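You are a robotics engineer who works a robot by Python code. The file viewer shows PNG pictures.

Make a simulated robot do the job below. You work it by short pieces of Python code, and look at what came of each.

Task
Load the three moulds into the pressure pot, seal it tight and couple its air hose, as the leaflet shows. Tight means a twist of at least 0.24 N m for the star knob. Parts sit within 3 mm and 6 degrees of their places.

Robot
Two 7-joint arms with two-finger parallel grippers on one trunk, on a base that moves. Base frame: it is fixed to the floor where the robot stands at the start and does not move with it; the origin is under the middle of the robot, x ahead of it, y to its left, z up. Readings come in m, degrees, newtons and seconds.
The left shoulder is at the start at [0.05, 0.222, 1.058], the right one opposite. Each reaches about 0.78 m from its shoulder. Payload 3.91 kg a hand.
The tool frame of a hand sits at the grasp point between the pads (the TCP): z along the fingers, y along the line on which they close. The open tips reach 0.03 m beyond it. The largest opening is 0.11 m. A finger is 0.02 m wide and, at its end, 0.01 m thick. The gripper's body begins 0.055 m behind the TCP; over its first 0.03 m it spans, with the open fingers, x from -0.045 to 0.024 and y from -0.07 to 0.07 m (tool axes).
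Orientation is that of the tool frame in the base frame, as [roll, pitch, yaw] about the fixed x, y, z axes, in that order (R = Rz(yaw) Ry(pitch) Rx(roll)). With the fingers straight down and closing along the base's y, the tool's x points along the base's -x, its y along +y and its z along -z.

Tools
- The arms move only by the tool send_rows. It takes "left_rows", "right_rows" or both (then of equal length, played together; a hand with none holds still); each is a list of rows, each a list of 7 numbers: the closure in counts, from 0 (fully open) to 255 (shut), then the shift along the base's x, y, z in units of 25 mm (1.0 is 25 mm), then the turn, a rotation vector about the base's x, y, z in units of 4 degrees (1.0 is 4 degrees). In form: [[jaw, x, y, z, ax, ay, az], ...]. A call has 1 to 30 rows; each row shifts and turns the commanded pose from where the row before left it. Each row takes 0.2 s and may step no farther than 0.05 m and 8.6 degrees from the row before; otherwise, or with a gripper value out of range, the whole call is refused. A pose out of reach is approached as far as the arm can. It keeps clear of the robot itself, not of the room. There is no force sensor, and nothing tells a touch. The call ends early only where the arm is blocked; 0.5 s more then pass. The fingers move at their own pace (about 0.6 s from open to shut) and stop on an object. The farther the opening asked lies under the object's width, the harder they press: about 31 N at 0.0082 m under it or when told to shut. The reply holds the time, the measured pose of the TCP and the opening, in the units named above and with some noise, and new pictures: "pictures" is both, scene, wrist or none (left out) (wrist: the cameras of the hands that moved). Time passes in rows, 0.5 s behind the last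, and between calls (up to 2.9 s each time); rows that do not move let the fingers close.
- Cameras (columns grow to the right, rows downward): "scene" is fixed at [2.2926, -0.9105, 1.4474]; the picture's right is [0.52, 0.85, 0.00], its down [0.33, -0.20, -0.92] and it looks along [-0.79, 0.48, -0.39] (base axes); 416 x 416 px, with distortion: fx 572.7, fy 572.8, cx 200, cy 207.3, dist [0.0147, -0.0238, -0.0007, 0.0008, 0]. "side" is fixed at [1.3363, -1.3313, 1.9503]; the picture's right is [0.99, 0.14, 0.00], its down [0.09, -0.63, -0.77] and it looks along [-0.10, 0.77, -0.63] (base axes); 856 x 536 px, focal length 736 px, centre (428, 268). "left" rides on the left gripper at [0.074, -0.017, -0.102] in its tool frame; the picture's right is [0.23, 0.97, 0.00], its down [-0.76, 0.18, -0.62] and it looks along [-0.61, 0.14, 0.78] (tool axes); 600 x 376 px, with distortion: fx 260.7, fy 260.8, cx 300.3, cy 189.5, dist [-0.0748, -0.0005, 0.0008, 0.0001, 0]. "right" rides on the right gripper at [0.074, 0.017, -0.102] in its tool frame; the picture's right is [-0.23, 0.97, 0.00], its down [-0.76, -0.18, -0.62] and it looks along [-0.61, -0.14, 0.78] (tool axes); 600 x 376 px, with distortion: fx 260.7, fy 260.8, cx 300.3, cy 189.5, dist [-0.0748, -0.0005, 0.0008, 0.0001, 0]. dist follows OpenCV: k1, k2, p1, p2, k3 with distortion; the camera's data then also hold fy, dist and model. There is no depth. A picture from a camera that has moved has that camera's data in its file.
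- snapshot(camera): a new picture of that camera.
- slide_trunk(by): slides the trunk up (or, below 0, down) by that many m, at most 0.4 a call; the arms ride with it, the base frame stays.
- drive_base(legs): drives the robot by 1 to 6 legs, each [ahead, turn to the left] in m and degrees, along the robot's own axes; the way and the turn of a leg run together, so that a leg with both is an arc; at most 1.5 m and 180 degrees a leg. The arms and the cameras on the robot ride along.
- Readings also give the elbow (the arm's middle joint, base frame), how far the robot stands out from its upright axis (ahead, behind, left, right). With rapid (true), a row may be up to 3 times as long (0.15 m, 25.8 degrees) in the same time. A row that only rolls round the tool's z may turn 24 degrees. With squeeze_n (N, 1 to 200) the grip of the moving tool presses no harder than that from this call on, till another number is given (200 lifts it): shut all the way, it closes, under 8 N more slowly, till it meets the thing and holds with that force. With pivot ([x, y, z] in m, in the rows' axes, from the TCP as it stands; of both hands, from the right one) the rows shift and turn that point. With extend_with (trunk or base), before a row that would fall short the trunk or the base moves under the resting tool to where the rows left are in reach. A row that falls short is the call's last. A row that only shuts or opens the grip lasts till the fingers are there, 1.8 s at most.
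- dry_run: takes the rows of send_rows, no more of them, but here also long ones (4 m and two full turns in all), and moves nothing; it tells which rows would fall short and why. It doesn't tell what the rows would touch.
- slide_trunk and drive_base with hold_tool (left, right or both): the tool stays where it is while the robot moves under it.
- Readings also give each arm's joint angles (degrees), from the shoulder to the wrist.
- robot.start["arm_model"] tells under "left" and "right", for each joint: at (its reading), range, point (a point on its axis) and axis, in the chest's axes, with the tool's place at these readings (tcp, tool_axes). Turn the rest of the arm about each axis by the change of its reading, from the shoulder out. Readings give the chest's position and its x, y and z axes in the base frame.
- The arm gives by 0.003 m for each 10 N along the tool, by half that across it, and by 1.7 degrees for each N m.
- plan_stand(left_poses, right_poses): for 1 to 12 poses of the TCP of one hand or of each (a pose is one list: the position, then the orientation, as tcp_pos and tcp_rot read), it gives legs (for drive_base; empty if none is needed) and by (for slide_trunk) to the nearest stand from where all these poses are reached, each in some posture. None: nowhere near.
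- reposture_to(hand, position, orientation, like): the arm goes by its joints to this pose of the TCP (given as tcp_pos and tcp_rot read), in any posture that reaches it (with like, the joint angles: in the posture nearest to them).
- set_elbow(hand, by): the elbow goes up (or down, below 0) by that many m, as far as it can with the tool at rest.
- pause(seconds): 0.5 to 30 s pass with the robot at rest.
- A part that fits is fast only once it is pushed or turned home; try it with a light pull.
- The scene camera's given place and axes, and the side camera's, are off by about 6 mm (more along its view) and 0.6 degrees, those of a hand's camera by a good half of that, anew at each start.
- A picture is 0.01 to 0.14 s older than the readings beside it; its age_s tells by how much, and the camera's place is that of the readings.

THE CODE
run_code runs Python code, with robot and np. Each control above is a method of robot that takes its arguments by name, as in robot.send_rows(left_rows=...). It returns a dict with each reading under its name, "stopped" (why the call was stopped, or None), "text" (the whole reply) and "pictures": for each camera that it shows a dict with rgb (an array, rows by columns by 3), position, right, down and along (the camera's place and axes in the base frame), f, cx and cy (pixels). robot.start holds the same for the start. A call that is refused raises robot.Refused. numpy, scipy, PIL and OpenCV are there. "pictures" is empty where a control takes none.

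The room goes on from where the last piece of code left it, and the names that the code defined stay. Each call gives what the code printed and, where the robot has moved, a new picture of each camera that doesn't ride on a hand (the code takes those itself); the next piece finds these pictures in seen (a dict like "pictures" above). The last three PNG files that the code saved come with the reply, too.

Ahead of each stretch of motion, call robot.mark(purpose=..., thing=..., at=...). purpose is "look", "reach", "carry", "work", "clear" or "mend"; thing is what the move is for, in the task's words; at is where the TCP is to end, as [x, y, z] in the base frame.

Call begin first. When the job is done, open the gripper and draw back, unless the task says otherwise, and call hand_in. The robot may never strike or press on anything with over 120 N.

Request:
begin()

```text
The code runs in /workdir/runs/start0.
time: 0.0
left_tcp_pos: [0.2567, 0.1086, 1.1764]
left_tcp_rot: [-179.9, 0.1, -179.8]
left_grip_width: 0.1102
left_joint angles: [132.6, 32.8, -73.4, 105.1, -41.0, 113.1, -91.3]
left_elbow: [0.2387, 0.366, 1.2388]
right_tcp_pos: [0.4989, -0.1988, 1.0915]
right_tcp_rot: [179.9, 0.0, -180.0]
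right_grip_width: 0.1103
right_joint angles: [111.0, 31.5, -80.3, 70.2, -79.1, 115.2, -137.2]
right_elbow: [0.2917, -0.3588, 1.1589]
trunk travel left (down, up): [-0.3, 0.182]
robot x, y, heading: [-0.0, 0.0027, 0.1]
stands out: [0.547, 0.293, 0.432, 0.428]
chest position: [-0.0004, -0.0007, 1.0572]
chest axes: [[1.0, 0.0, 0.0], [0.0, 1.0, 0.0], [0.0, 0.0, 1.0]]
at 0 s; pictures: scene, side
```

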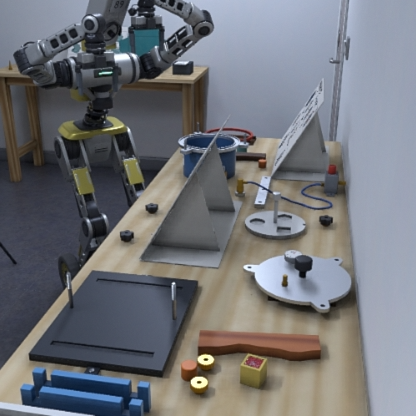

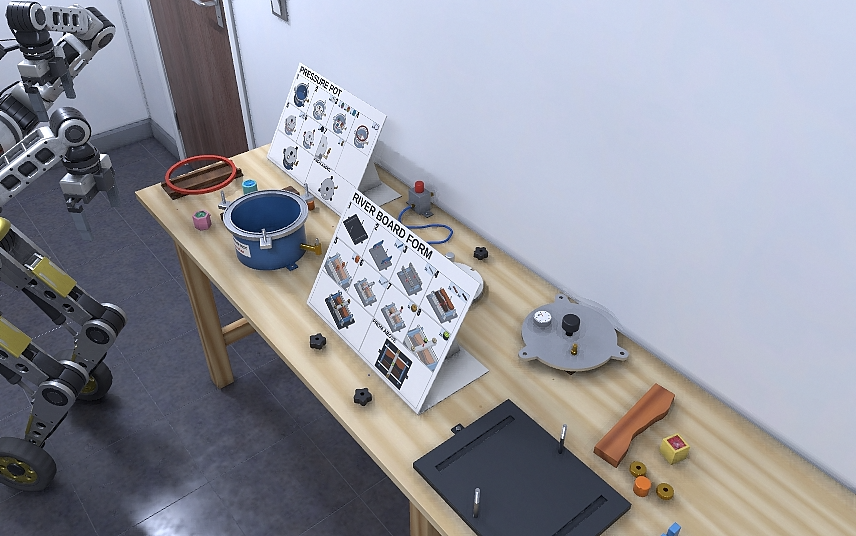

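```python
import cv2, numpy as np
from PIL import Image
print(robot.start.keys())
for k,v in robot.start.items():
    if k not in('pictures','text'): print(k,v)
def save(p,name,box=None,s=1):
    im=Image.fromarray(p['rgb'] if isinstance(p,dict) else p)
    if box: im=im.crop(box)
    if s!=1: im=im.resize((int(im.width*s),int(im.height*s)),Image.LANCZOS)
    im.save(name)
P=robot.start['pictures']
for k in P: print(k,{a:b for a,b in P[k].items() if a!='rgb'})
save(P['side'],'a.png',(130,50,500,300),4)
L=robot.snapshot(camera='left'); R=robot.snapshot(camera='right')
print(L['text'])
save(L['pictures']['left'],'l.png',None,2);save(R['pictures']['right'],'r.png',None,2)
```

```text
dict_keys(['stopped', 'text', 'time', 'left_tcp_pos', 'left_tcp_rot', 'left_grip_width', 'left_joint angles', 'left_elbow', 'right_tcp_pos', 'right_tcp_rot', 'right_grip_width', 'right_joint angles', 'right_elbow', 'trunk travel left (down, up)', 'robot x, y, heading', 'stands out', 'chest position', 'chest axes', 'pictures', 'arm_model'])
stopped None
time 0.0
left_tcp_pos [0.2567, 0.1086, 1.1764]
left_tcp_rot [-179.9, 0.1, -179.8]
left_grip_width 0.1102
left_joint angles [132.6, 32.8, -73.4, 105.1, -41.0, 113.1, -91.3]
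left_elbow [0.2387, 0.366, 1.2388]
right_tcp_pos [0.4989, -0.1988, 1.0915]
right_tcp_rot [179.9, 0.0, -180.0]
right_grip_width 0.1103
right_joint angles [111.0, 31.5, -80.3, 70.2, -79.1, 115.2, -137.2]
right_elbow [0.2917, -0.3588, 1.1589]
trunk travel left (down, up) [-0.3, 0.182]
robot x, y, heading [-0.0, 0.0027, 0.1]
stands out [0.547, 0.293, 0.432, 0.428]
chest position [-0.0004, -0.0007, 1.0572]
chest axes [[1.0, 0.0, 0.0], [0.0, 1.0, 0.0], [0.0, 0.0, 1.0]]
arm_model {'left': {'at': [132.55, 32.79, -73.41, 105.07, -41.0, 113.07, -91.31], 'range': [[-66.0, 170.0], [-23.0, 147.0], [-147.0, 147.0], [2.0, 144.0], [-164.0, 164.0], [-115.0, 115.0], [-172.0, 172.0]], 'point': [[0.05, 0.1578, 0.0], [0.05, 0.2222, 0.0], [0.1053, 0.2706, 0.0508], [0.2381, 0.3673, 0.1804], [0.253, 0.2889, 0.2306], [0.2573, 0.109, 0.3078], [0.2574, 0.1088, 0.2528]], 'axis': [[0.0, -1.0, 0.0], [-0.6762, 0.0, 0.7367], [-0.6193, -0.5416, -0.5685], [0.762, -0.24, -0.6015], [-0.0217, 0.9188, -0.3942], [0.9997, 0.0245, 0.0019], [-0.002, 0.0025, 1.0]], 'slides': [False, False, False, False, False, False, False], 'tcp': [0.2577, 0.1085, 0.1178], 'tool_axes': [[-1.0, -0.0017, -0.002], [-0.0016, 1.0, -0.0025], [0.002, -0.0025, -1.0]]}, 'right': {'at': [111.0, 31.45, -80.3, 70.24, -79.06, 115.16, -137.24], 'range': [[-66.0, 170.0], [-23.0, 147.0], [-147.0, 147.0], [2.0, 144.0], [-164.0, 164.0], [-115.0, 115.0], [-172.0, 172.0]], 'point': [[0.05, -0.1578, 0.0], [0.05, -0.2222, 0.0], [0.1211, -0.2688, 0.0273], [0.2954, -0.3607, 0.0978], [0.3688, -0.3195, 0.1404], [0.4989, -0.1991, 0.2236], [0.4989, -0.1991, 0.1686]], 'axis': [[0.0, -1.0, 0.0], [0.3583, 0.0, -0.9336], [0.7964, -0.5218, 0.3057], [-0.4353, -0.1438, 0.8887], [0.6643, 0.6149, 0.4249], [-0.6792, 0.734, -0.0003], [0.0, -0.0005, -1.0]], 'slides':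 [False, False, False, False, False, False, False], 'tcp': [0.4989, -0.1992, 0.0336], 'tool_axes': [[-1.0, -0.0003, 0.0], [-0.0003, 1.0, -0.0005], [0.0, -0.0005, -1.0]]}}
scene {'position': array([ 2.2926, -0.9105,  1.4474]), 'right': array([0.5224, 0.8527, 0.    ]), 'down': array([ 0.3314, -0.203 , -0.9214]), 'along': array([-0.7857,  0.4814, -0.3886]), 'f': 572.7, 'cx': 200.0, 'cy': 207.3, 'fy': 572.8, 'dist': array([ 0.0147, -0.0238, -0.0007,  0.0008,  0.    ]), 'model': 'radial', 'age_s': 0.029}
right {'position': array([ 0.4252, -0.1816,  1.1929]), 'right': array([2.260e-01, 9.741e-01, 1.000e-04]), 'down': array([ 0.7613, -0.1767,  0.6239]), 'along': array([ 0.6077, -0.1409, -0.7815]), 'f': 260.7, 'cx': 300.3, 'cy': 189.5, 'fy': 260.8, 'dist': array([-0.0748, -0.0005,  0.0008,  0.0001,  0.    ]), 'model': 'radial', 'age_s': 0.03}
left {'position': array([0.1846, 0.0914, 1.2782]), 'right': array([-0.2294,  0.9734, -0.0039]), 'down': array([0.76  , 0.1816, 0.6239]), 'along': array([ 0.608 ,  0.1402, -0.7814]), 'f': 260.7, 'cx': 300.3, 'cy': 189.5, 'fy': 260.8, 'dist': array([-0.0748, -0.0005,  0.0008,  0.0001,  0.    ]), 'model': 'radial', 'age_s': 0.039}
side {'position': array([ 1.3363, -1.3313,  1.9503]), 'right': array([0.9907, 0.1359, 0.    ]), 'down': array([ 0.0862, -0.6285, -0.7731]), 'along': array([-0.105 ,  0.7659, -0.6343]), 'f': 736.3, 'cx': 428.0, 'cy': 268.0, 'age_s': 0.045}
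taken
at 0 s; pictures: a.png, l.png, r.png
```

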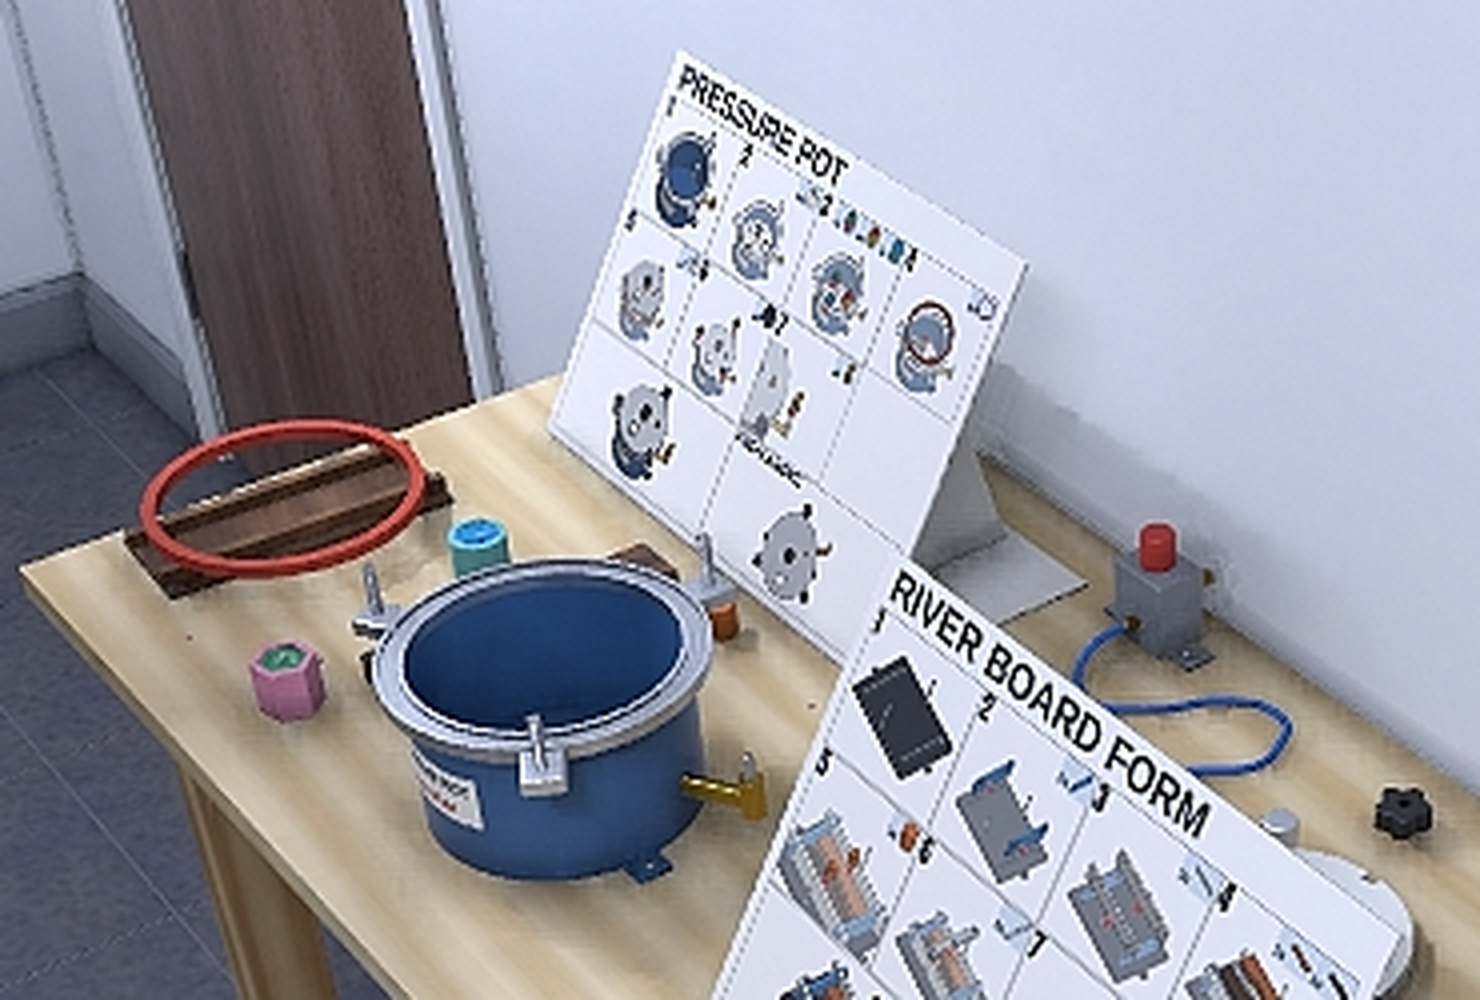

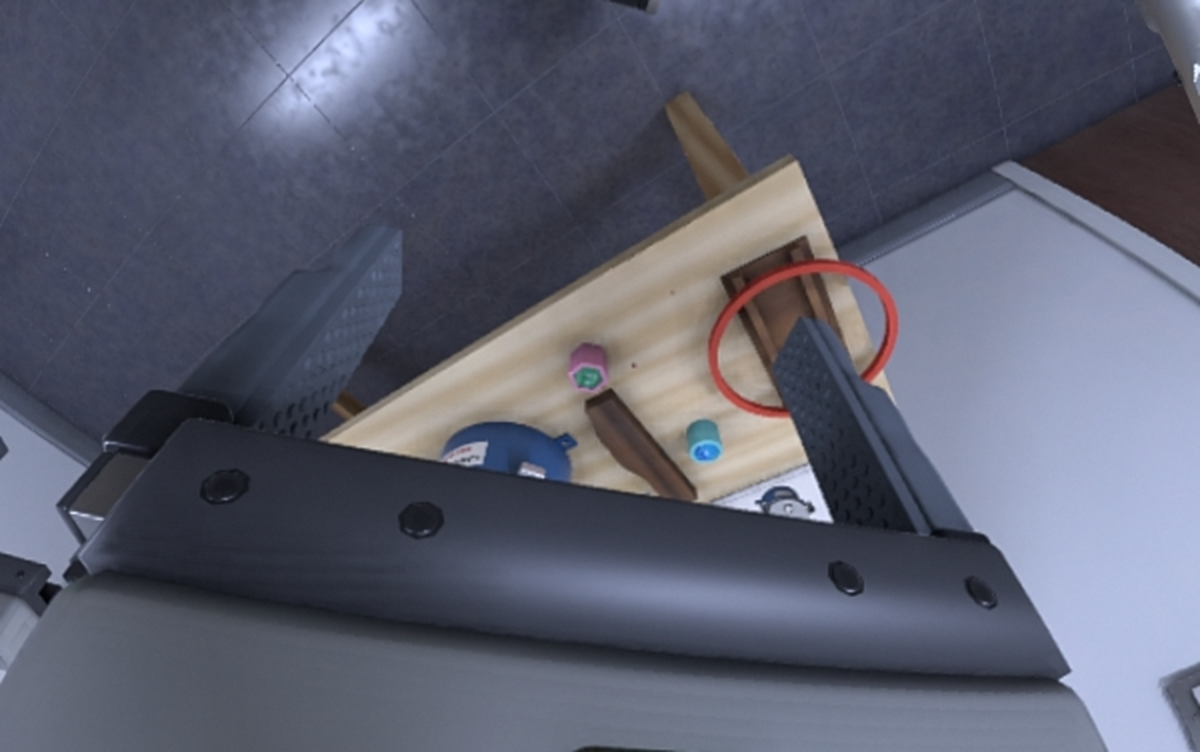

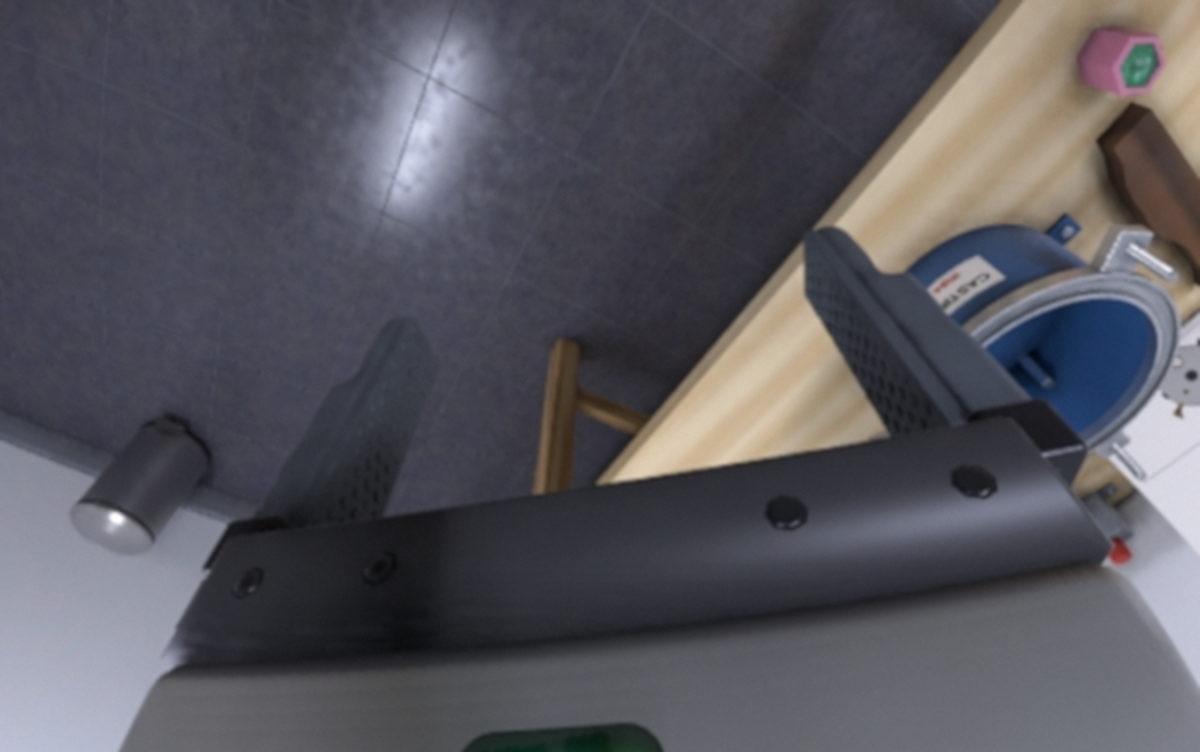

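```python
def avg(cam,n=6):
    ps=[robot.snapshot(camera=cam)['pictures'][cam] for i in range(n)]
    p=dict(ps[-1]); p['rgb']=np.mean([q['rgb'].astype(float) for q in ps],0).round().astype(np.uint8); return p
S0=avg('side',8); C0=avg('scene',8)
def grid(p,name,box,s,step=20):
    from PIL import ImageDraw
    im=Image.fromarray(p['rgb']).crop(box); im=im.resize((int(im.width*s),int(im.height*s)),Image.LANCZOS)
    d=ImageDraw.Draw(im)
    for u in range((box[0]//step+1)*step,box[2],step):
        x=(u-box[0]+0.5)*s; d.line([(x,0),(x,8)],fill=(255,255,0)); d.text((x+2,8),str(u),fill=(255,255,0))
    for v in range((box[1]//step+1)*step,box[3],step):
        y=(v-box[1]+0.5)*s; d.line([(0,y),(8,y)],fill=(255,255,0)); d.text((10,y-5),str(v),fill=(255,255,0))
    im.save(name)
grid(C0,'a.png',(100,70,380,330),5)
grid(S0,'b.png',(260,55,400,215),8)
grid(S0,'c.png',(290,160,710,500),3.5)
print(robot.snapshot(camera='side')['text'])
```

```text
taken
at 0 s; pictures: a.png, b.png, c.png
```

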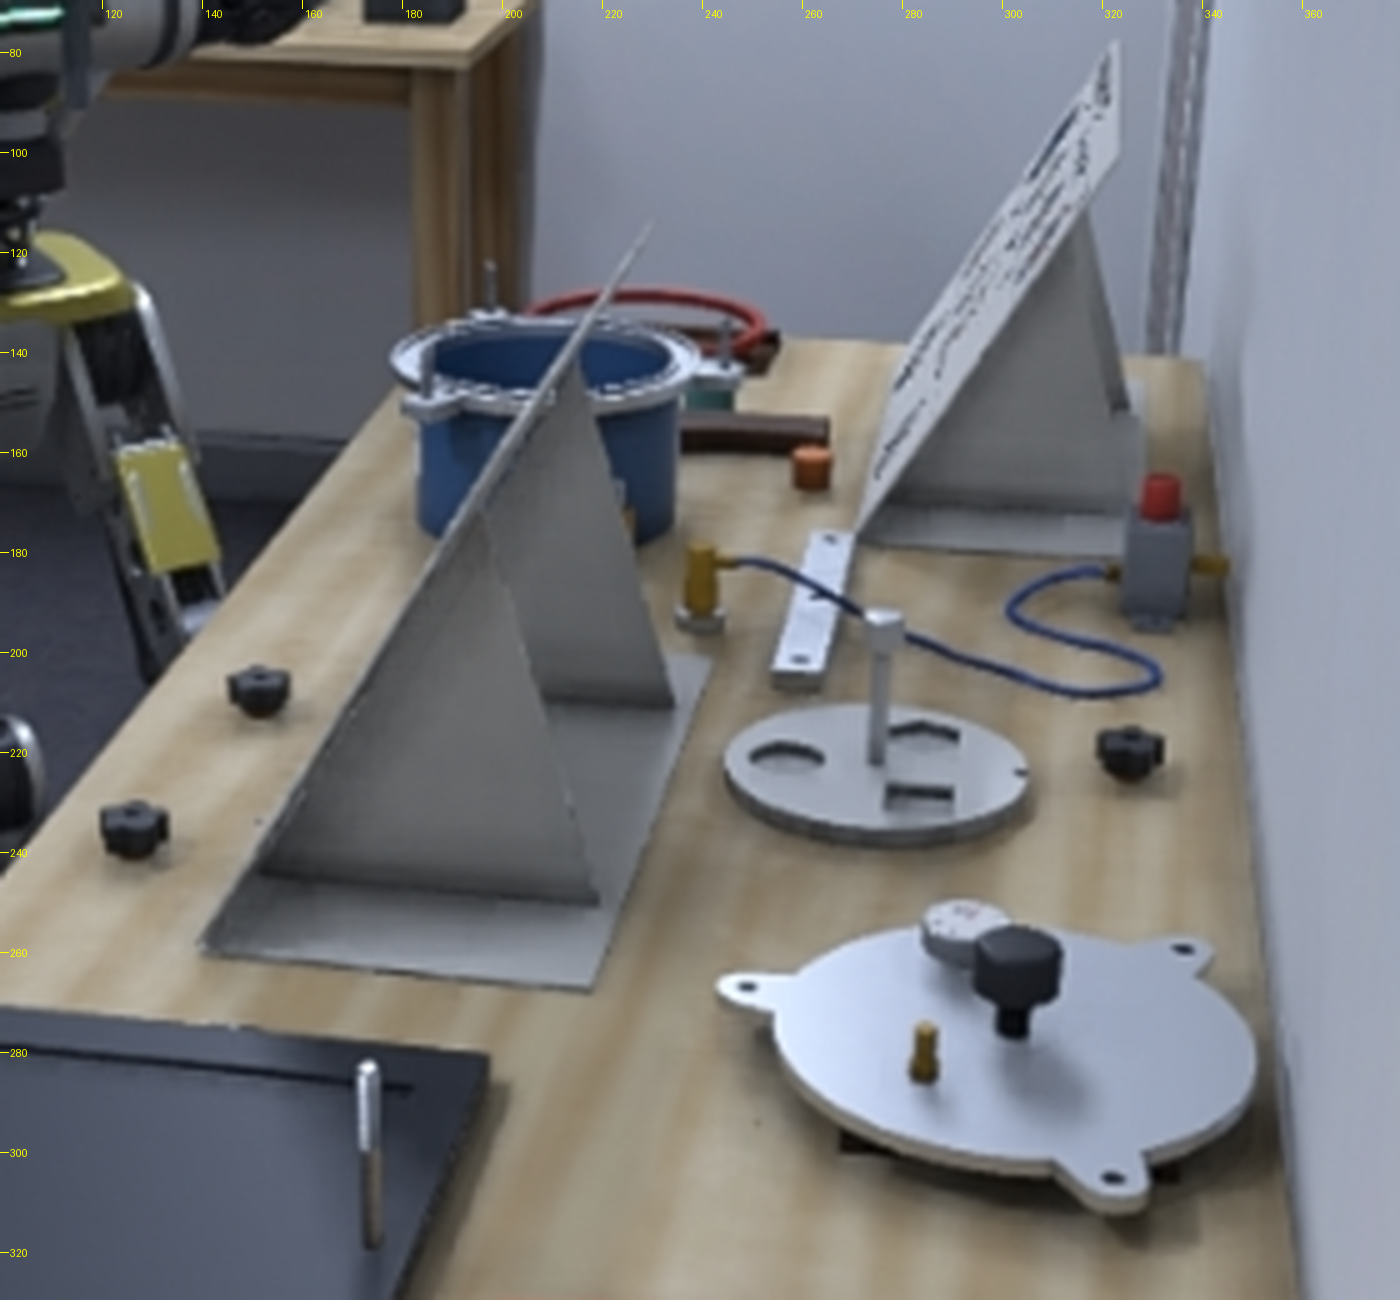

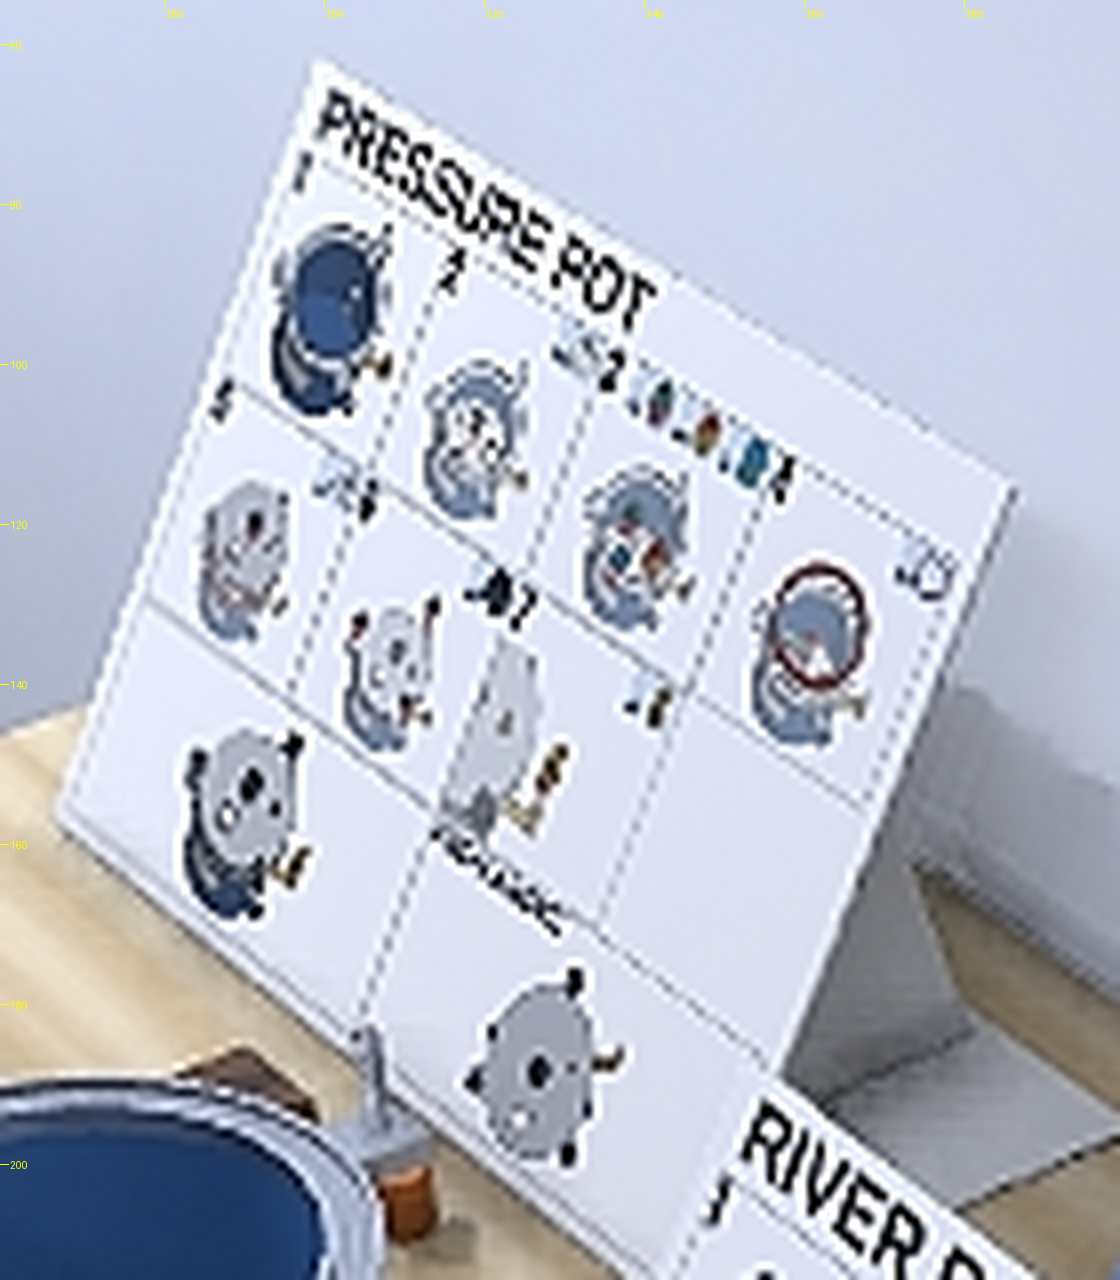

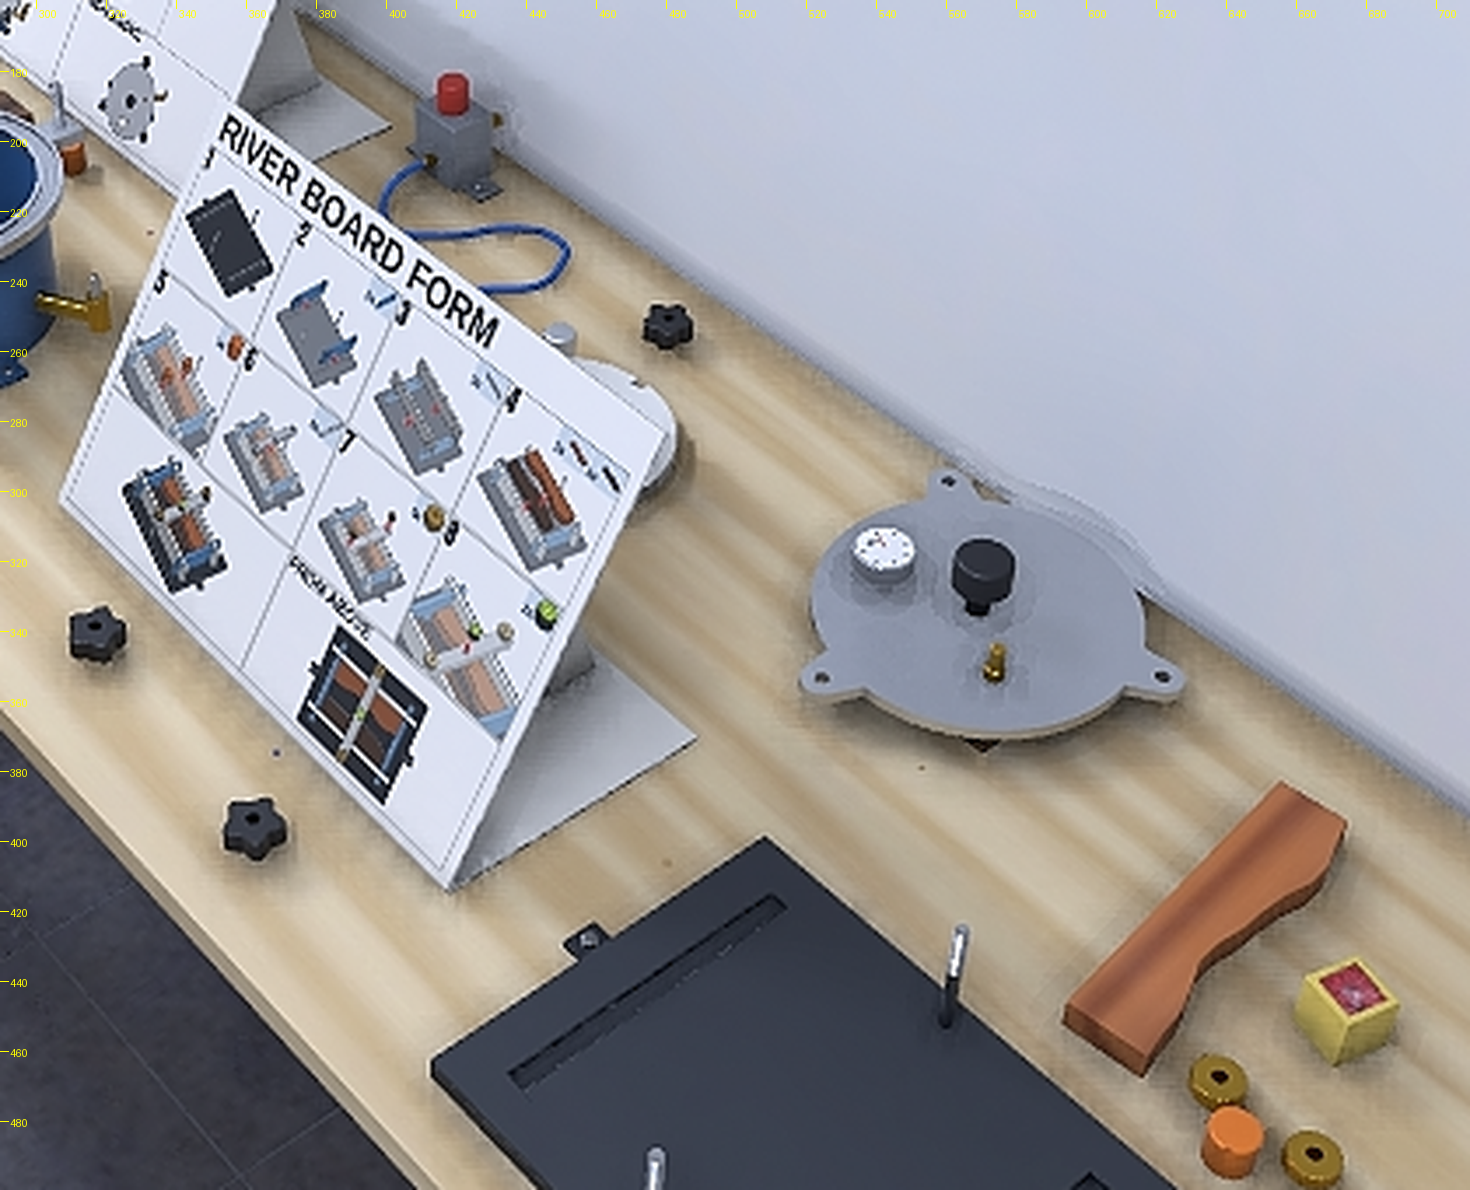

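```python
from scipy.spatial.transform import Rotation as Rot
from scipy.optimize import least_squares
np.set_printoptions(precision=4,suppress=True,linewidth=160)
def Kof(p): return np.array([[p['f'],0,p['cx']],[0,p.get('fy',p['f']),p['cy']],[0,0,1.]])
def Dof(p): return np.array(p.get('dist',np.zeros(5)),float)
def Rof(p): return np.array([p['right'],p['down'],p['along']],float)
def ray(p,uv):
    n=cv2.undistortPointsIter(np.array([[uv]],float),Kof(p),Dof(p),None,None,(3,50,1e-10))[0,0]
    d=Rof(p).T@np.array([n[0],n[1],1]); return np.array(p['position'],float),d/np.linalg.norm(d)
def proj(p,X):
    X=np.atleast_2d(np.array(X,float)); c=(X-p['position'])@Rof(p).T
    x=c[:,0]/c[:,2]; y=c[:,1]/c[:,2]; k1,k2,p1,p2,k3=Dof(p); r2=x*x+y*y
    f=1+k1*r2+k2*r2**2+k3*r2**3
    xd=x*f+2*p1*x*y+p2*(r2+2*x*x); yd=y*f+p1*(r2+2*y*y)+2*p2*x*y
    K=Kof(p); return np.c_[K[0,0]*xd+K[0,2],K[1,1]*yd+K[1,2]]
def onz(p,uv,z):
    o,d=ray(p,uv); return o+d*(z-o[2])/d[2]
def tri(*obs):
    A=np.zeros((3,3));b=np.zeros(3);rs=[]
    for p,uv in obs:
        o,d=ray(p,uv);M=np.eye(3)-np.outer(d,d);A+=M;b+=M@o;rs.append((o,M))
    X=np.linalg.solve(A,b); return X,np.array([np.linalg.norm(M@(X-o)) for o,M in rs])
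def px(x,y,box,s): return (box[0]+x/s-0.5,box[1]+y/s-0.5)
ca=lambda x,y:px(x,y,(100,70),5); sc=lambda x,y:px(x,y,(290,160),3.5); sa=lambda x,y:px(x,y,(130,50),4)
pts={'knobA top':(ca(260,678),sc(96,626)),'knobB top':(ca(134,815),sc(254,819)),'knobC top':(ca(1131,740),sc(668,318)),
'lid h1':(ca(746,987),sc(822,678)),'lid h2':(ca(1183,949),sc(948,482)),'lid h3':(ca(1114,1178),sc(1162,677)),
'lid knob top':(ca(1018,945),sc(984,560)),'lid valve top':(ca(926,1026),sc(997,648)),'gauge':(ca(966,918),sc(884,548)),
'rack knob top':(ca(884,616),sc(560,331)),'rack notch':(ca(1020,772),sc(637,382)),'reg top':(ca(1161,480),sc(453,80)),
'easel2 front corner':(ca(200,948),sc(452,888)),'easel2 back corner':(ca(592,991),sc(697,738)),'easel2 top near':(ca(652,226),sc(668,430)),
'easel1 top near':(ca(1120,155),sa(1027,263)),'easel1 top far':(ca(1116,42),sa(680,52)),
'stud1':(ca(428,350),sa(536,716)),'stud2':(ca(490,262),sa(368,563)),'stud3':(ca(726,320),sa(703,536)),'plug':(ca(617,482),sa(748,755)),
'orange':(ca(812,452),sa(722,608)),
'yellow top':((254,362),sc(1352,988))}
for k,(a,b) in pts.items(): print(k,*tri((C0,a),(S0,b)))
```

```text
knobA top [ 0.9453 -0.2446  0.8246] [0.0019 0.0019]
knobB top [ 1.0733 -0.3821  0.824 ] [0.0011 0.0011]
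knobC top [1.2693 0.1125 0.8249] [0.0007 0.0007]
lid h1 [ 1.3899 -0.23    0.8288] [0.0002 0.0002]
lid h2 [ 1.4654 -0.0396  0.8287] [0.0005 0.0005]
lid h3 [ 1.5929 -0.1993  0.8285] [0.001 0.001]
lid knob top [ 1.4823 -0.1564  0.8705] [0.0008 0.0008]
lid valve top [ 1.4914 -0.2127  0.8522] [0.0007 0.0007]
gauge [ 1.4232 -0.1337  0.8515] [0.0004 0.0004]
rack knob top [ 1.2046 -0.0084  0.9   ] [0.0013 0.0013]
rack notch [1.2533 0.0499 0.815 ] [0.001 0.001]
reg top [1.0879 0.2994 0.8876] [0.0021 0.0021]
easel2 front corner [ 1.1902 -0.4025  0.8067] [0.0014 0.0014]
easel2 back corner [ 1.3186 -0.265   0.8033] [0.0002 0.0002]
easel2 top near [ 1.3041 -0.273   1.1192] [0.054 0.054]
easel1 top near [1.0026 0.3235 1.0669] [0.0008 0.0008]
easel1 top far [0.6988 0.6019 1.065 ] [0.0033 0.0033]
stud1 [ 0.7764 -0.0337  0.9449] [0.0043 0.0043]
stud2 [0.6281 0.1011 0.95  ] [0.0029 0.0029]
stud3 [0.8215 0.1641 0.9457] [0.0034 0.0034]
plug [0.8738 0.045  0.87  ] [0.0026 0.0026]
orange [0.7979 0.256  0.8307] [0.0007 0.0007]
yellow top [ 1.675  -0.4274  0.8386] [0.0009 0.0009]
at 0 s; pictures: none, as the robot has not moved
```

```python
ZT=0.803
e=[onz(S0,sa(20,570),ZT),onz(S0,sc(0,708),ZT),onz(S0,sc(440,1190),ZT),onz(S0,sa(556,378),ZT),onz(C0,ca(1203,360),ZT),onz(C0,ca(1275,1100),ZT),onz(C0,ca(390,390),ZT),onz(C0,ca(0,880),ZT)]
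for x in e: print(x)
d=e[2]-e[0]; print(np.degrees(np.arctan2(d[1],d[0])))
d=e[5]-e[4]; print(np.degrees(np.arctan2(d[1],d[0])))
TH=np.radians(47.0)
def Rz(a): 
    a=np.radians(a); return np.array([[np.cos(a),-np.sin(a),0],[np.sin(a),np.cos(a),0],[0,0,1]])
RT=Rz(47.0)
def T(X): return np.array(X)@RT   # base->table axes (u into the bench, v to the left)
def B(U): return np.array(U)@RT.T
for x in e: print(T(x))
for k,(a,b) in pts.items(): print(k,T(tri((C0,a),(S0,b))[0]))
def ortho(p,z,ur,vr,res,name=None,step=0.05):
    us=np.arange(ur[1],ur[0],-res); vs=np.arange(vr[1],vr[0],-res)
    V,U=np.meshgrid(vs,us); X=B(np.c_[U.ravel(),V.ravel(),np.full(U.size,z)])
    uv=proj(p,X); c=(X-p['position'])@Rof(p).T
    bad=(c[:,2]<0.01)|((c[:,0]**2+c[:,1]**2)/c[:,2]**2>3.6); uv[bad]=-10
    uv=uv.reshape(U.shape+(2,)).astype(np.float32)
    im=cv2.remap(p['rgb'],uv[...,0],uv[...,1],cv2.INTER_CUBIC)
    if name:
        im2=im.copy()
        for u in np.arange(np.ceil(ur[0]/step)*step,ur[1],step):
            y=int(round((ur[1]-u)/res)); cv2.line(im2,(0,y),(10,y),(255,255,0),1); cv2.putText(im2,'%.3f'%u,(12,y+4),0,0.4,(255,255,0),1)
        for v in np.arange(np.ceil(vr[0]/step)*step,vr[1],step):
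            x=int(round((vr[1]-v)/res)); cv2.line(im2,(x,0),(x,10),(255,255,0),1); cv2.putText(im2,'%.3f'%v,(x-20,22),0,0.4,(255,255,0),1)
        Image.fromarray(im2).save(name)
    return im
ortho(S0,ZT,(0.3,1.15),(-1.9,0.2),0.00125,'a.png',0.1);ortho(C0,ZT,(0.3,1.15),(-1.9,0.2),0.00125,'b.png',0.1);
```

```text
[0.2835 0.2755 0.803 ]
[ 0.8973 -0.2975  0.803 ]
[ 1.2119 -0.5913  0.803 ]
[0.5759 0.5857 0.803 ]
[0.7073 0.713  0.803 ]
[ 1.5532 -0.0665  0.803 ]
[0.4398 0.1231 0.803 ]
[ 1.068  -0.4549  0.803 ]
-43.034734729169706
-42.664705975021654
[ 0.3949 -0.0195  0.803 ]
[ 0.3944 -0.8592  0.803 ]
[ 0.3941 -1.2896  0.803 ]
[ 0.8211 -0.0217  0.803 ]
[ 1.0039 -0.031   0.803 ]
[ 1.0106 -1.1813  0.803 ]
[ 0.39   -0.2377  0.803 ]
[ 0.3957 -1.0913  0.803 ]
knobA top [ 0.4658 -0.8581  0.8246]
knobB top [ 0.4525 -1.0455  0.824 ]
knobC top [ 0.9479 -0.8516  0.8249]
lid h1 [ 0.7797 -1.1734  0.8288]
lid h2 [ 0.9705 -1.0988  0.8287]
lid h3 [ 0.9406 -1.3008  0.8285]
lid knob top [ 0.8965 -1.1907  0.8705]
lid valve top [ 0.8616 -1.2358  0.8522]
gauge [ 0.8728 -1.1321  0.8515]
rack knob top [ 0.8153 -0.8867  0.9   ]
rack notch [ 0.8912 -0.8826  0.815 ]
reg top [ 0.961  -0.5915  0.8876]
easel2 front corner [ 0.5174 -1.1449  0.8067]
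easel2 back corner [ 0.7055 -1.1451  0.8033]
easel2 top near [ 0.6897 -1.14    1.1192]
easel1 top near [ 0.9203 -0.5126  1.0669]
easel1 top far [ 0.9168 -0.1006  1.065 ]
stud1 [ 0.5048 -0.5908  0.9449]
stud2 [ 0.5023 -0.3904  0.95  ]
stud3 [ 0.6802 -0.4889  0.9457]
plug [ 0.6288 -0.6084  0.87  ]
orange [ 0.7314 -0.4089  0.8307]
yellow top [ 0.8298 -1.5165  0.8386]
at 0 s; pictures: a.png, b.png
```

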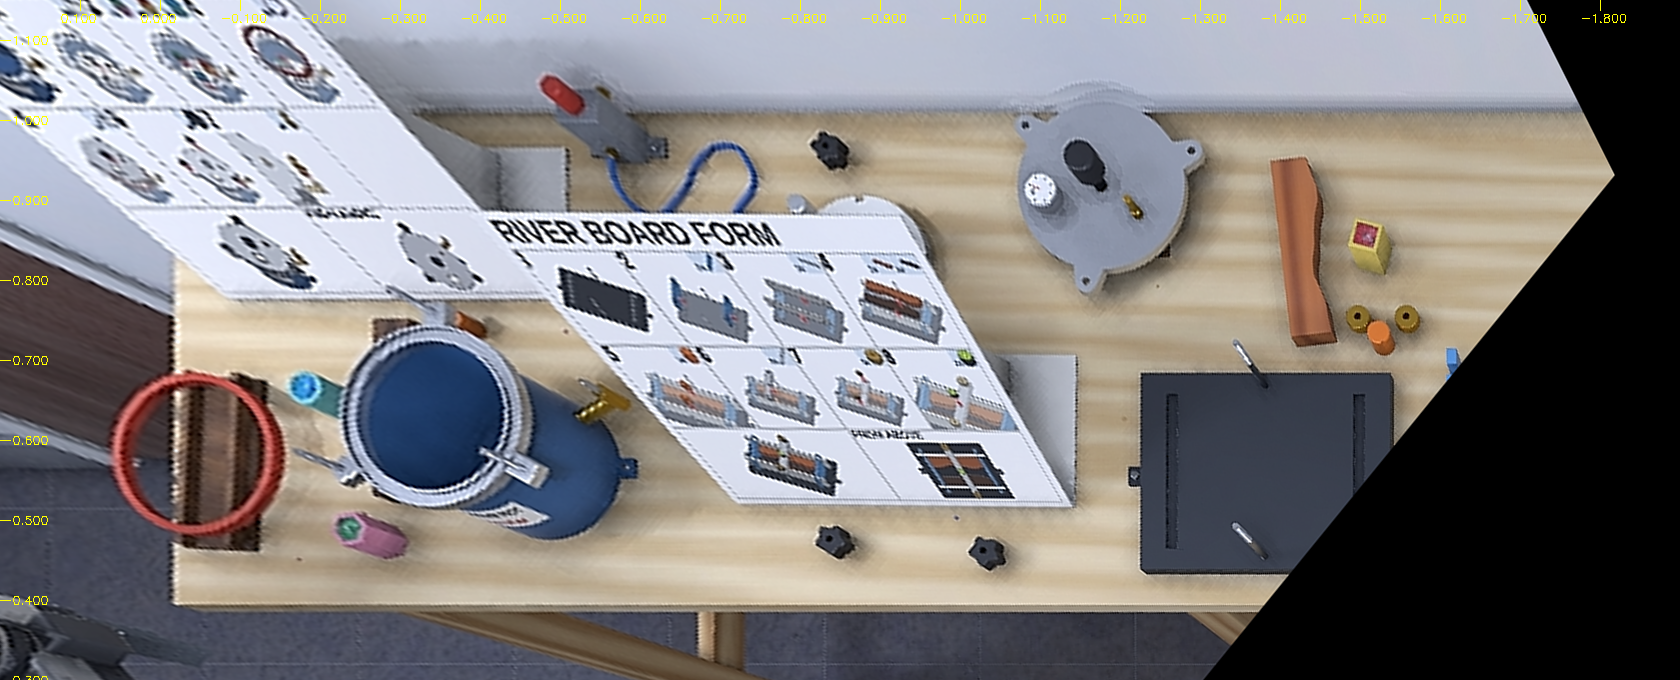

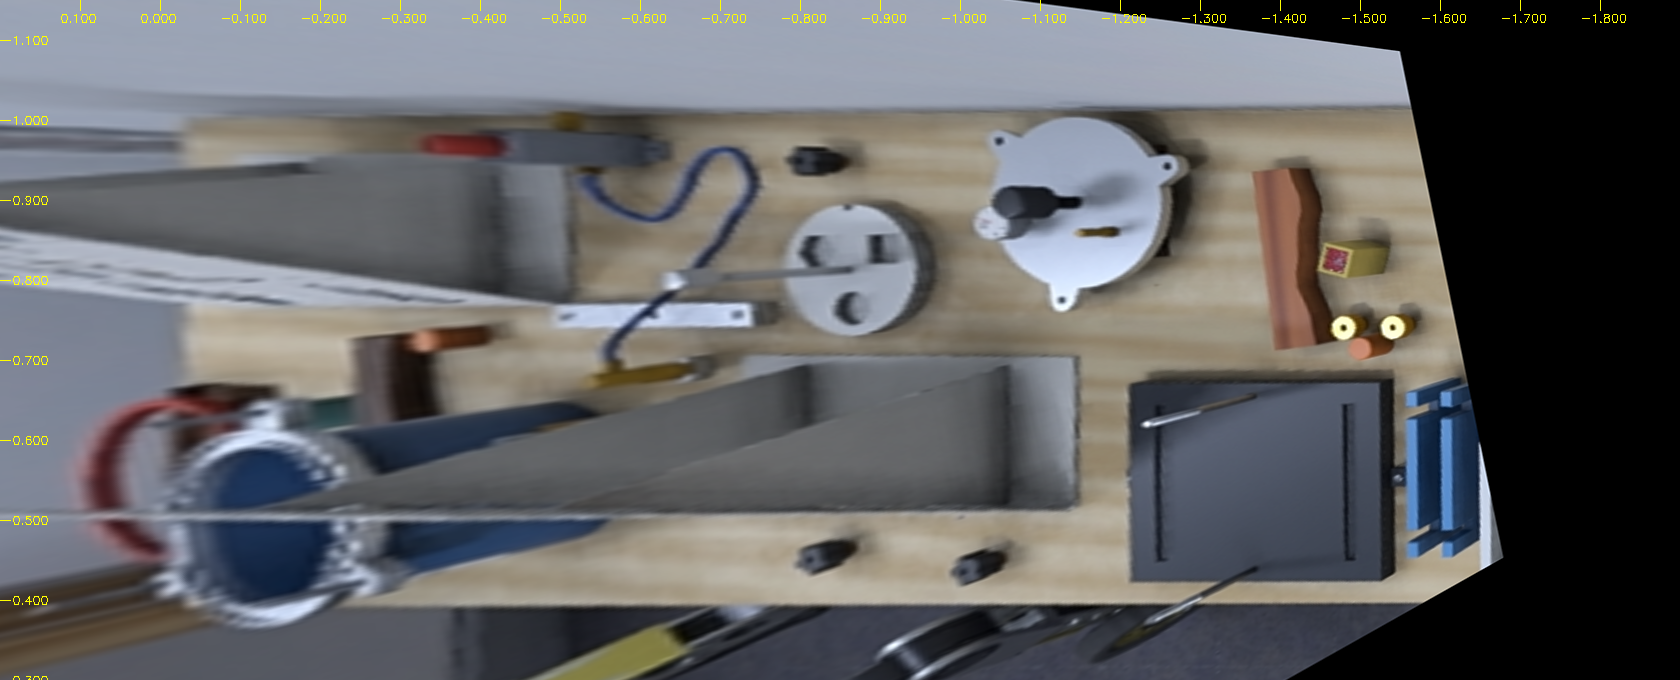

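```python
grid(S0,'a.png',(0,0,300,536),2.5); grid(C0,'b.png',(0,0,230,330),4)
def eul(R): return Rot.from_matrix(R).as_euler('xyz',degrees=True)
RD=np.diag([-1.,1,-1])
def Ry(a): return Rot.from_euler('y',a,degrees=True).as_matrix()
def Rx(a): return Rot.from_euler('x',a,degrees=True).as_matrix()
def ori(yaw=0,tilt=0,spin=0):
    # in table axes: fingers down, tilted outward by tilt toward heading yaw; spin about own axis (ccw from above)
    return RT@Rz(yaw)@Ry(-tilt)@Rz(spin)@RD
def pose(U,R): return list(B(U))+list(eul(R))
for name,U in dict(rack=(0.815,-0.887,0.90),knobC=(0.948,-0.852,0.83),lid=(0.897,-1.19,0.87),yellow=(0.83,-1.5165,0.83),pot=(0.562,-0.49,0.9)).items():
  for tilt in (0,30):
    for h in ('left','right'):
        r=robot.plan_stand(**{h+'_poses':[pose(U,ori(0,tilt))]})
        print(name,tilt,h,r['text'].replace('\n',' | '))
```

```text
rack 0 left legs: [[0.0, -31.0], [0.8746, 0.0], [0.0, 31.0]] | by: 0.0
rack 0 right legs: [[0.0, -20.6], [0.6408, 0.0], [0.0, 80.6]] | by: 0.0
rack 30 left legs: [[0.0, -29.1], [0.7722, 0.0], [0.0, 29.1]] | by: 0.0
rack 30 right legs: [[0.0, -23.2], [0.5712, 0.0], [0.0, 83.2]] | by: 0.0
knobC 0 left legs: [[0.0, -29.1], [0.7722, 0.0], [0.0, -0.9]] | by: 0.0
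knobC 0 right legs: None | by: None
knobC 30 left legs: [[0.0, -31.0], [0.8746, 0.0], [0.0, 16.0]] | by: 0.0
knobC 30 right legs: [[0.0, -26.6], [0.6708, 0.0], [0.0, 116.6]] | by: 0.0
lid 0 left legs: [[0.0, -32.5], [0.9779, 0.0], [0.0, 2.5]] | by: 0.0
lid 0 right legs: [[0.0, -32.5], [0.9779, 0.0], [0.0, 122.5]] | by: 0.0
lid 30 left legs: [[0.0, -32.5], [0.9779, 0.0], [0.0, 2.5]] | by: 0.0
lid 30 right legs: [[0.0, -28.6], [0.9397, 0.0], [0.0, 88.6]] | by: 0.0
yellow 0 left legs: [[0.0, -36.3], [1.3951, 0.0], [0.0, 6.3]] | by: 0.0
yellow 0 right legs: [[0.0, -36.3], [1.3951, 0.0], [0.0, 126.3]] | by: 0.0
yellow 30 left legs: [[0.0, -36.3], [1.3951, 0.0], [0.0, 36.3]] | by: 0.0
yellow 30 right legs: [[0.0, -37.6], [1.2301, 0.0], [0.0, 127.6]] | by: 0.0
pot 0 left legs: [[0.0, -33.7], [0.2704, 0.0], [0.0, 33.7]] | by: 0.0
pot 0 right legs: [[0.0, -11.3], [0.3824, 0.0], [0.0, 26.3]] | by: 0.0
pot 30 left legs: [[0.0, -18.4], [0.2372, 0.0], [0.0, 18.4]] | by: 0.0
pot 30 right legs: [[0.15, 0.0], [0.0, 15.0]] | by: 0.0
at 0 s; pictures: scene, side, a.png, b.png
```

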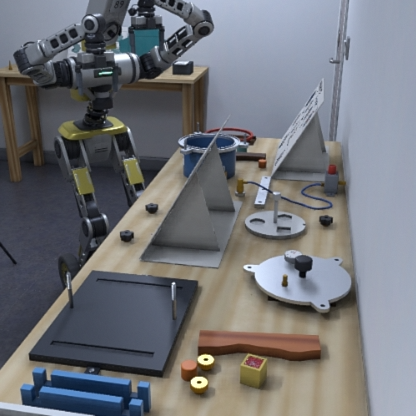

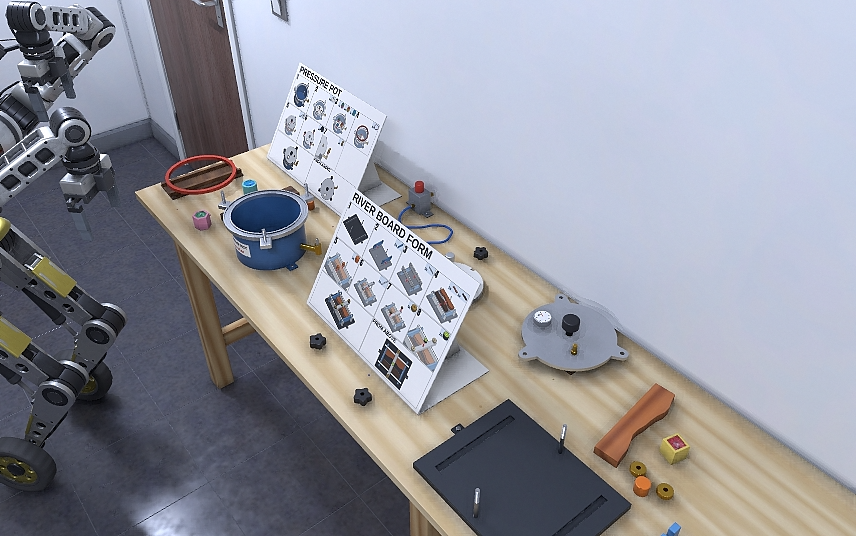

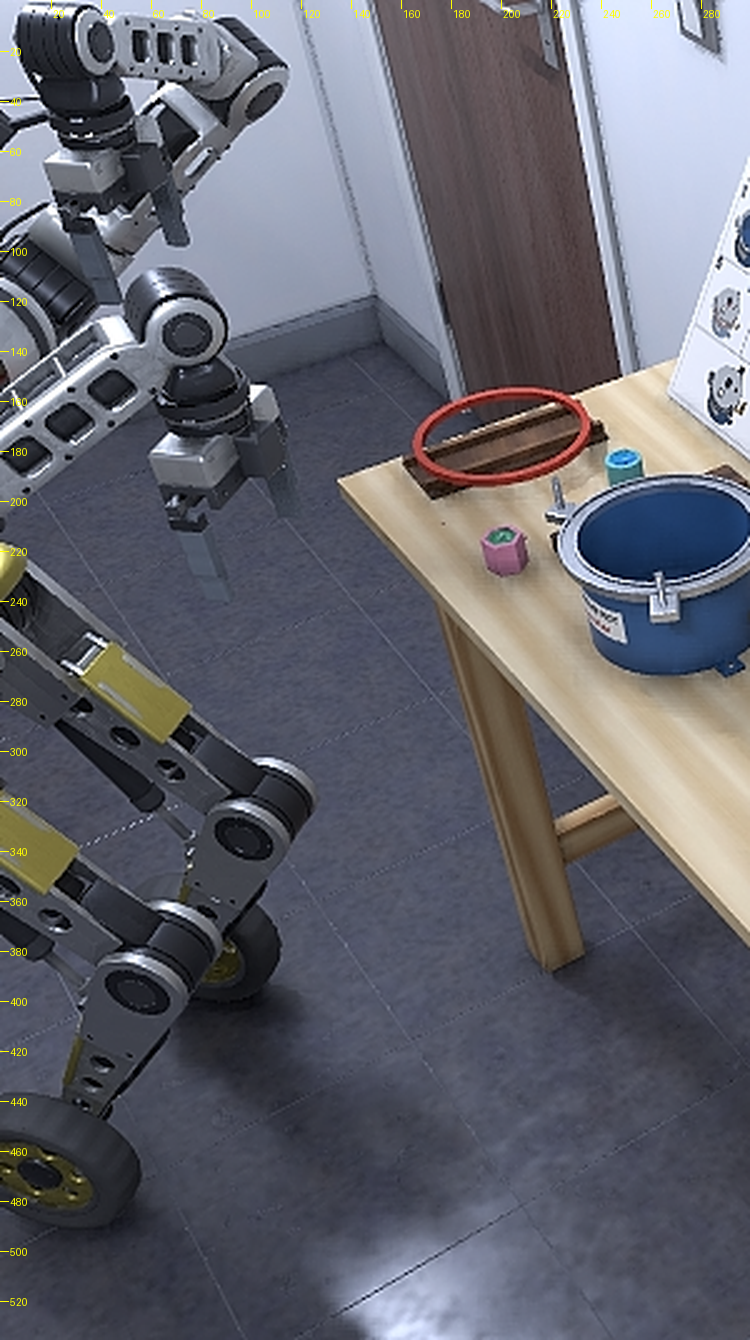

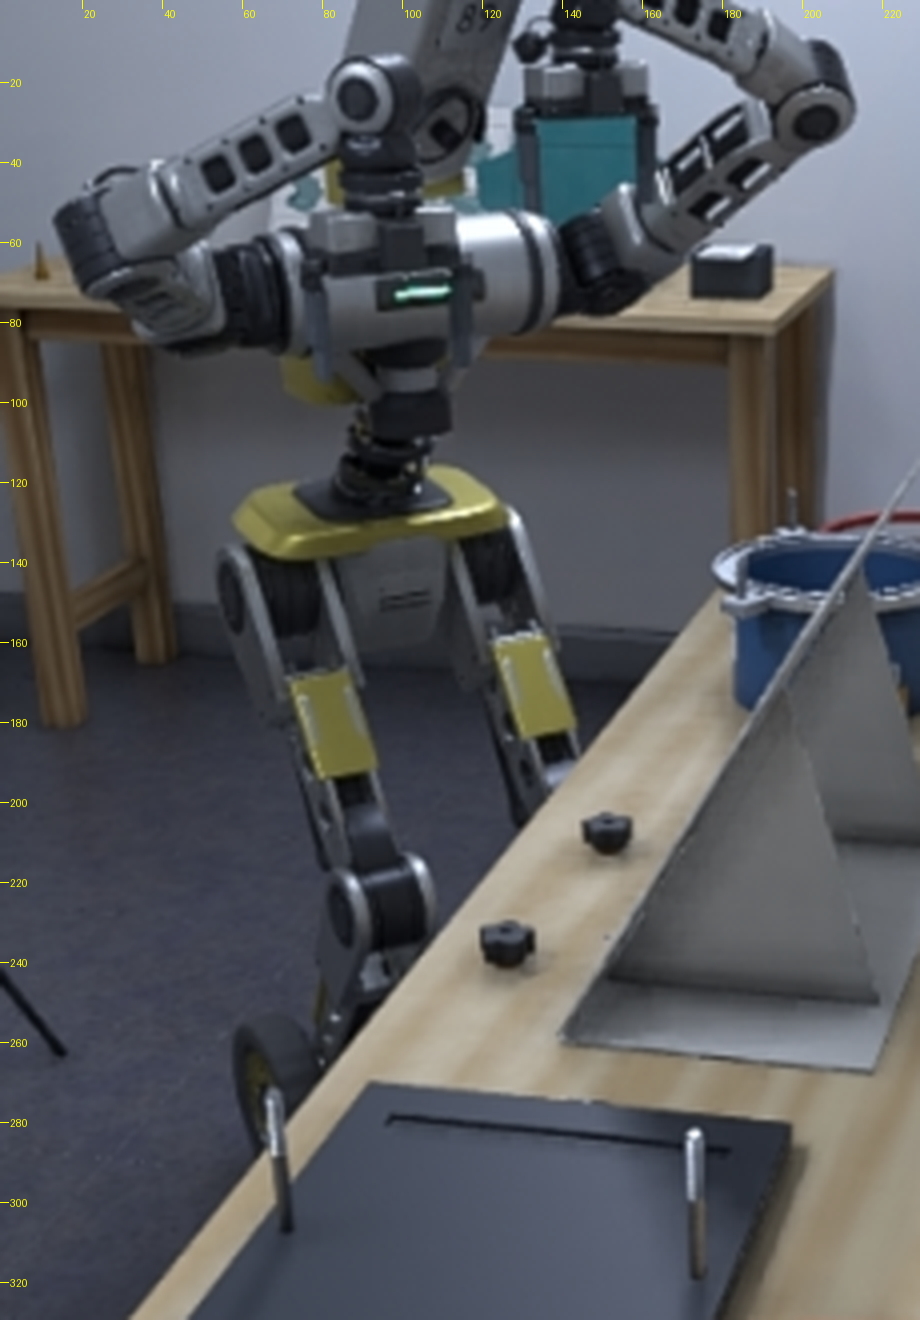

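```python
s2=lambda x,y:px(x,y,(0,0),2.5); c2=lambda x,y:px(x,y,(0,0),4)
print('R wheel hub',tri((S0,s2(36,1172)),(C0,c2(258,1085))))
print('R knee',tri((S0,s2(136,990)),(C0,c2(342,912))))
print('R wrist',tri((S0,s2(186,332)),(C0,c2(358,100))))
print('hip corner RF',onz(C0,c2(283,545),0.85),onz(C0,c2(283,545),0.80),'LF',onz(C0,c2(505,515),0.85),onz(C0,c2(505,515),0.8), 'RB',onz(C0,c2(233,515),0.85),onz(C0,c2(233,515),0.8))
print('leg foot',T(onz(S0,s2(548,970),0)),T(onz(S0,s2(584,953),0)),T(onz(S0,s2(530,950),0)))
# leaflet rectification
TL=B((0.9168,-0.095,1.066));TR=B((0.9203,-0.5126,1.0669));BL=onz(S0,sa(549,432),ZT+0.003)
print(T(BL))
def rect(p,O,ex,ey,W,H,name=None):
    a,b=np.meshgrid(np.linspace(0,1,W),np.linspace(0,1,H))
    X=O+a.reshape(-1,1)*ex+b.reshape(-1,1)*ey
    uv=proj(p,X).reshape(H,W,2).astype(np.float32)
    im=cv2.remap(p['rgb'],uv[...,0],uv[...,1],cv2.INTER_LANCZOS4)
    if name: Image.fromarray(im).save(name)
    return im
LO=B((0.919,-0.085,1.067)); LEX=B((0,-0.43,0)); LEY=B((-0.146,0,-0.263))
rect(S0,LO,LEX,LEY,1290,900,'a.png');
```

```text
R wheel hub (array([-0.0272, -0.2267,  0.1454]), array([0.0029, 0.0029]))
R knee (array([ 0.1644, -0.1734,  0.4305]), array([0.0044, 0.0044]))
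R wrist (array([ 0.528 , -0.2302,  1.2817]), array([0.0045, 0.0045]))
hip corner RF [ 0.2287 -0.2258  0.85  ] [ 0.0559 -0.1685  0.8   ] LF [0.2388 0.0006 0.85  ] [0.0669 0.0769 0.8   ] RB [ 0.0979 -0.2306  0.85  ] [-0.0858 -0.1737  0.8   ]
leg foot [ 0.4592 -0.0911 -0.    ] [ 0.513  -0.0943  0.    ] [ 0.4567 -0.0411  0.    ]
[ 0.7744 -0.094   0.806 ]
at 0 s; pictures: a.png
```

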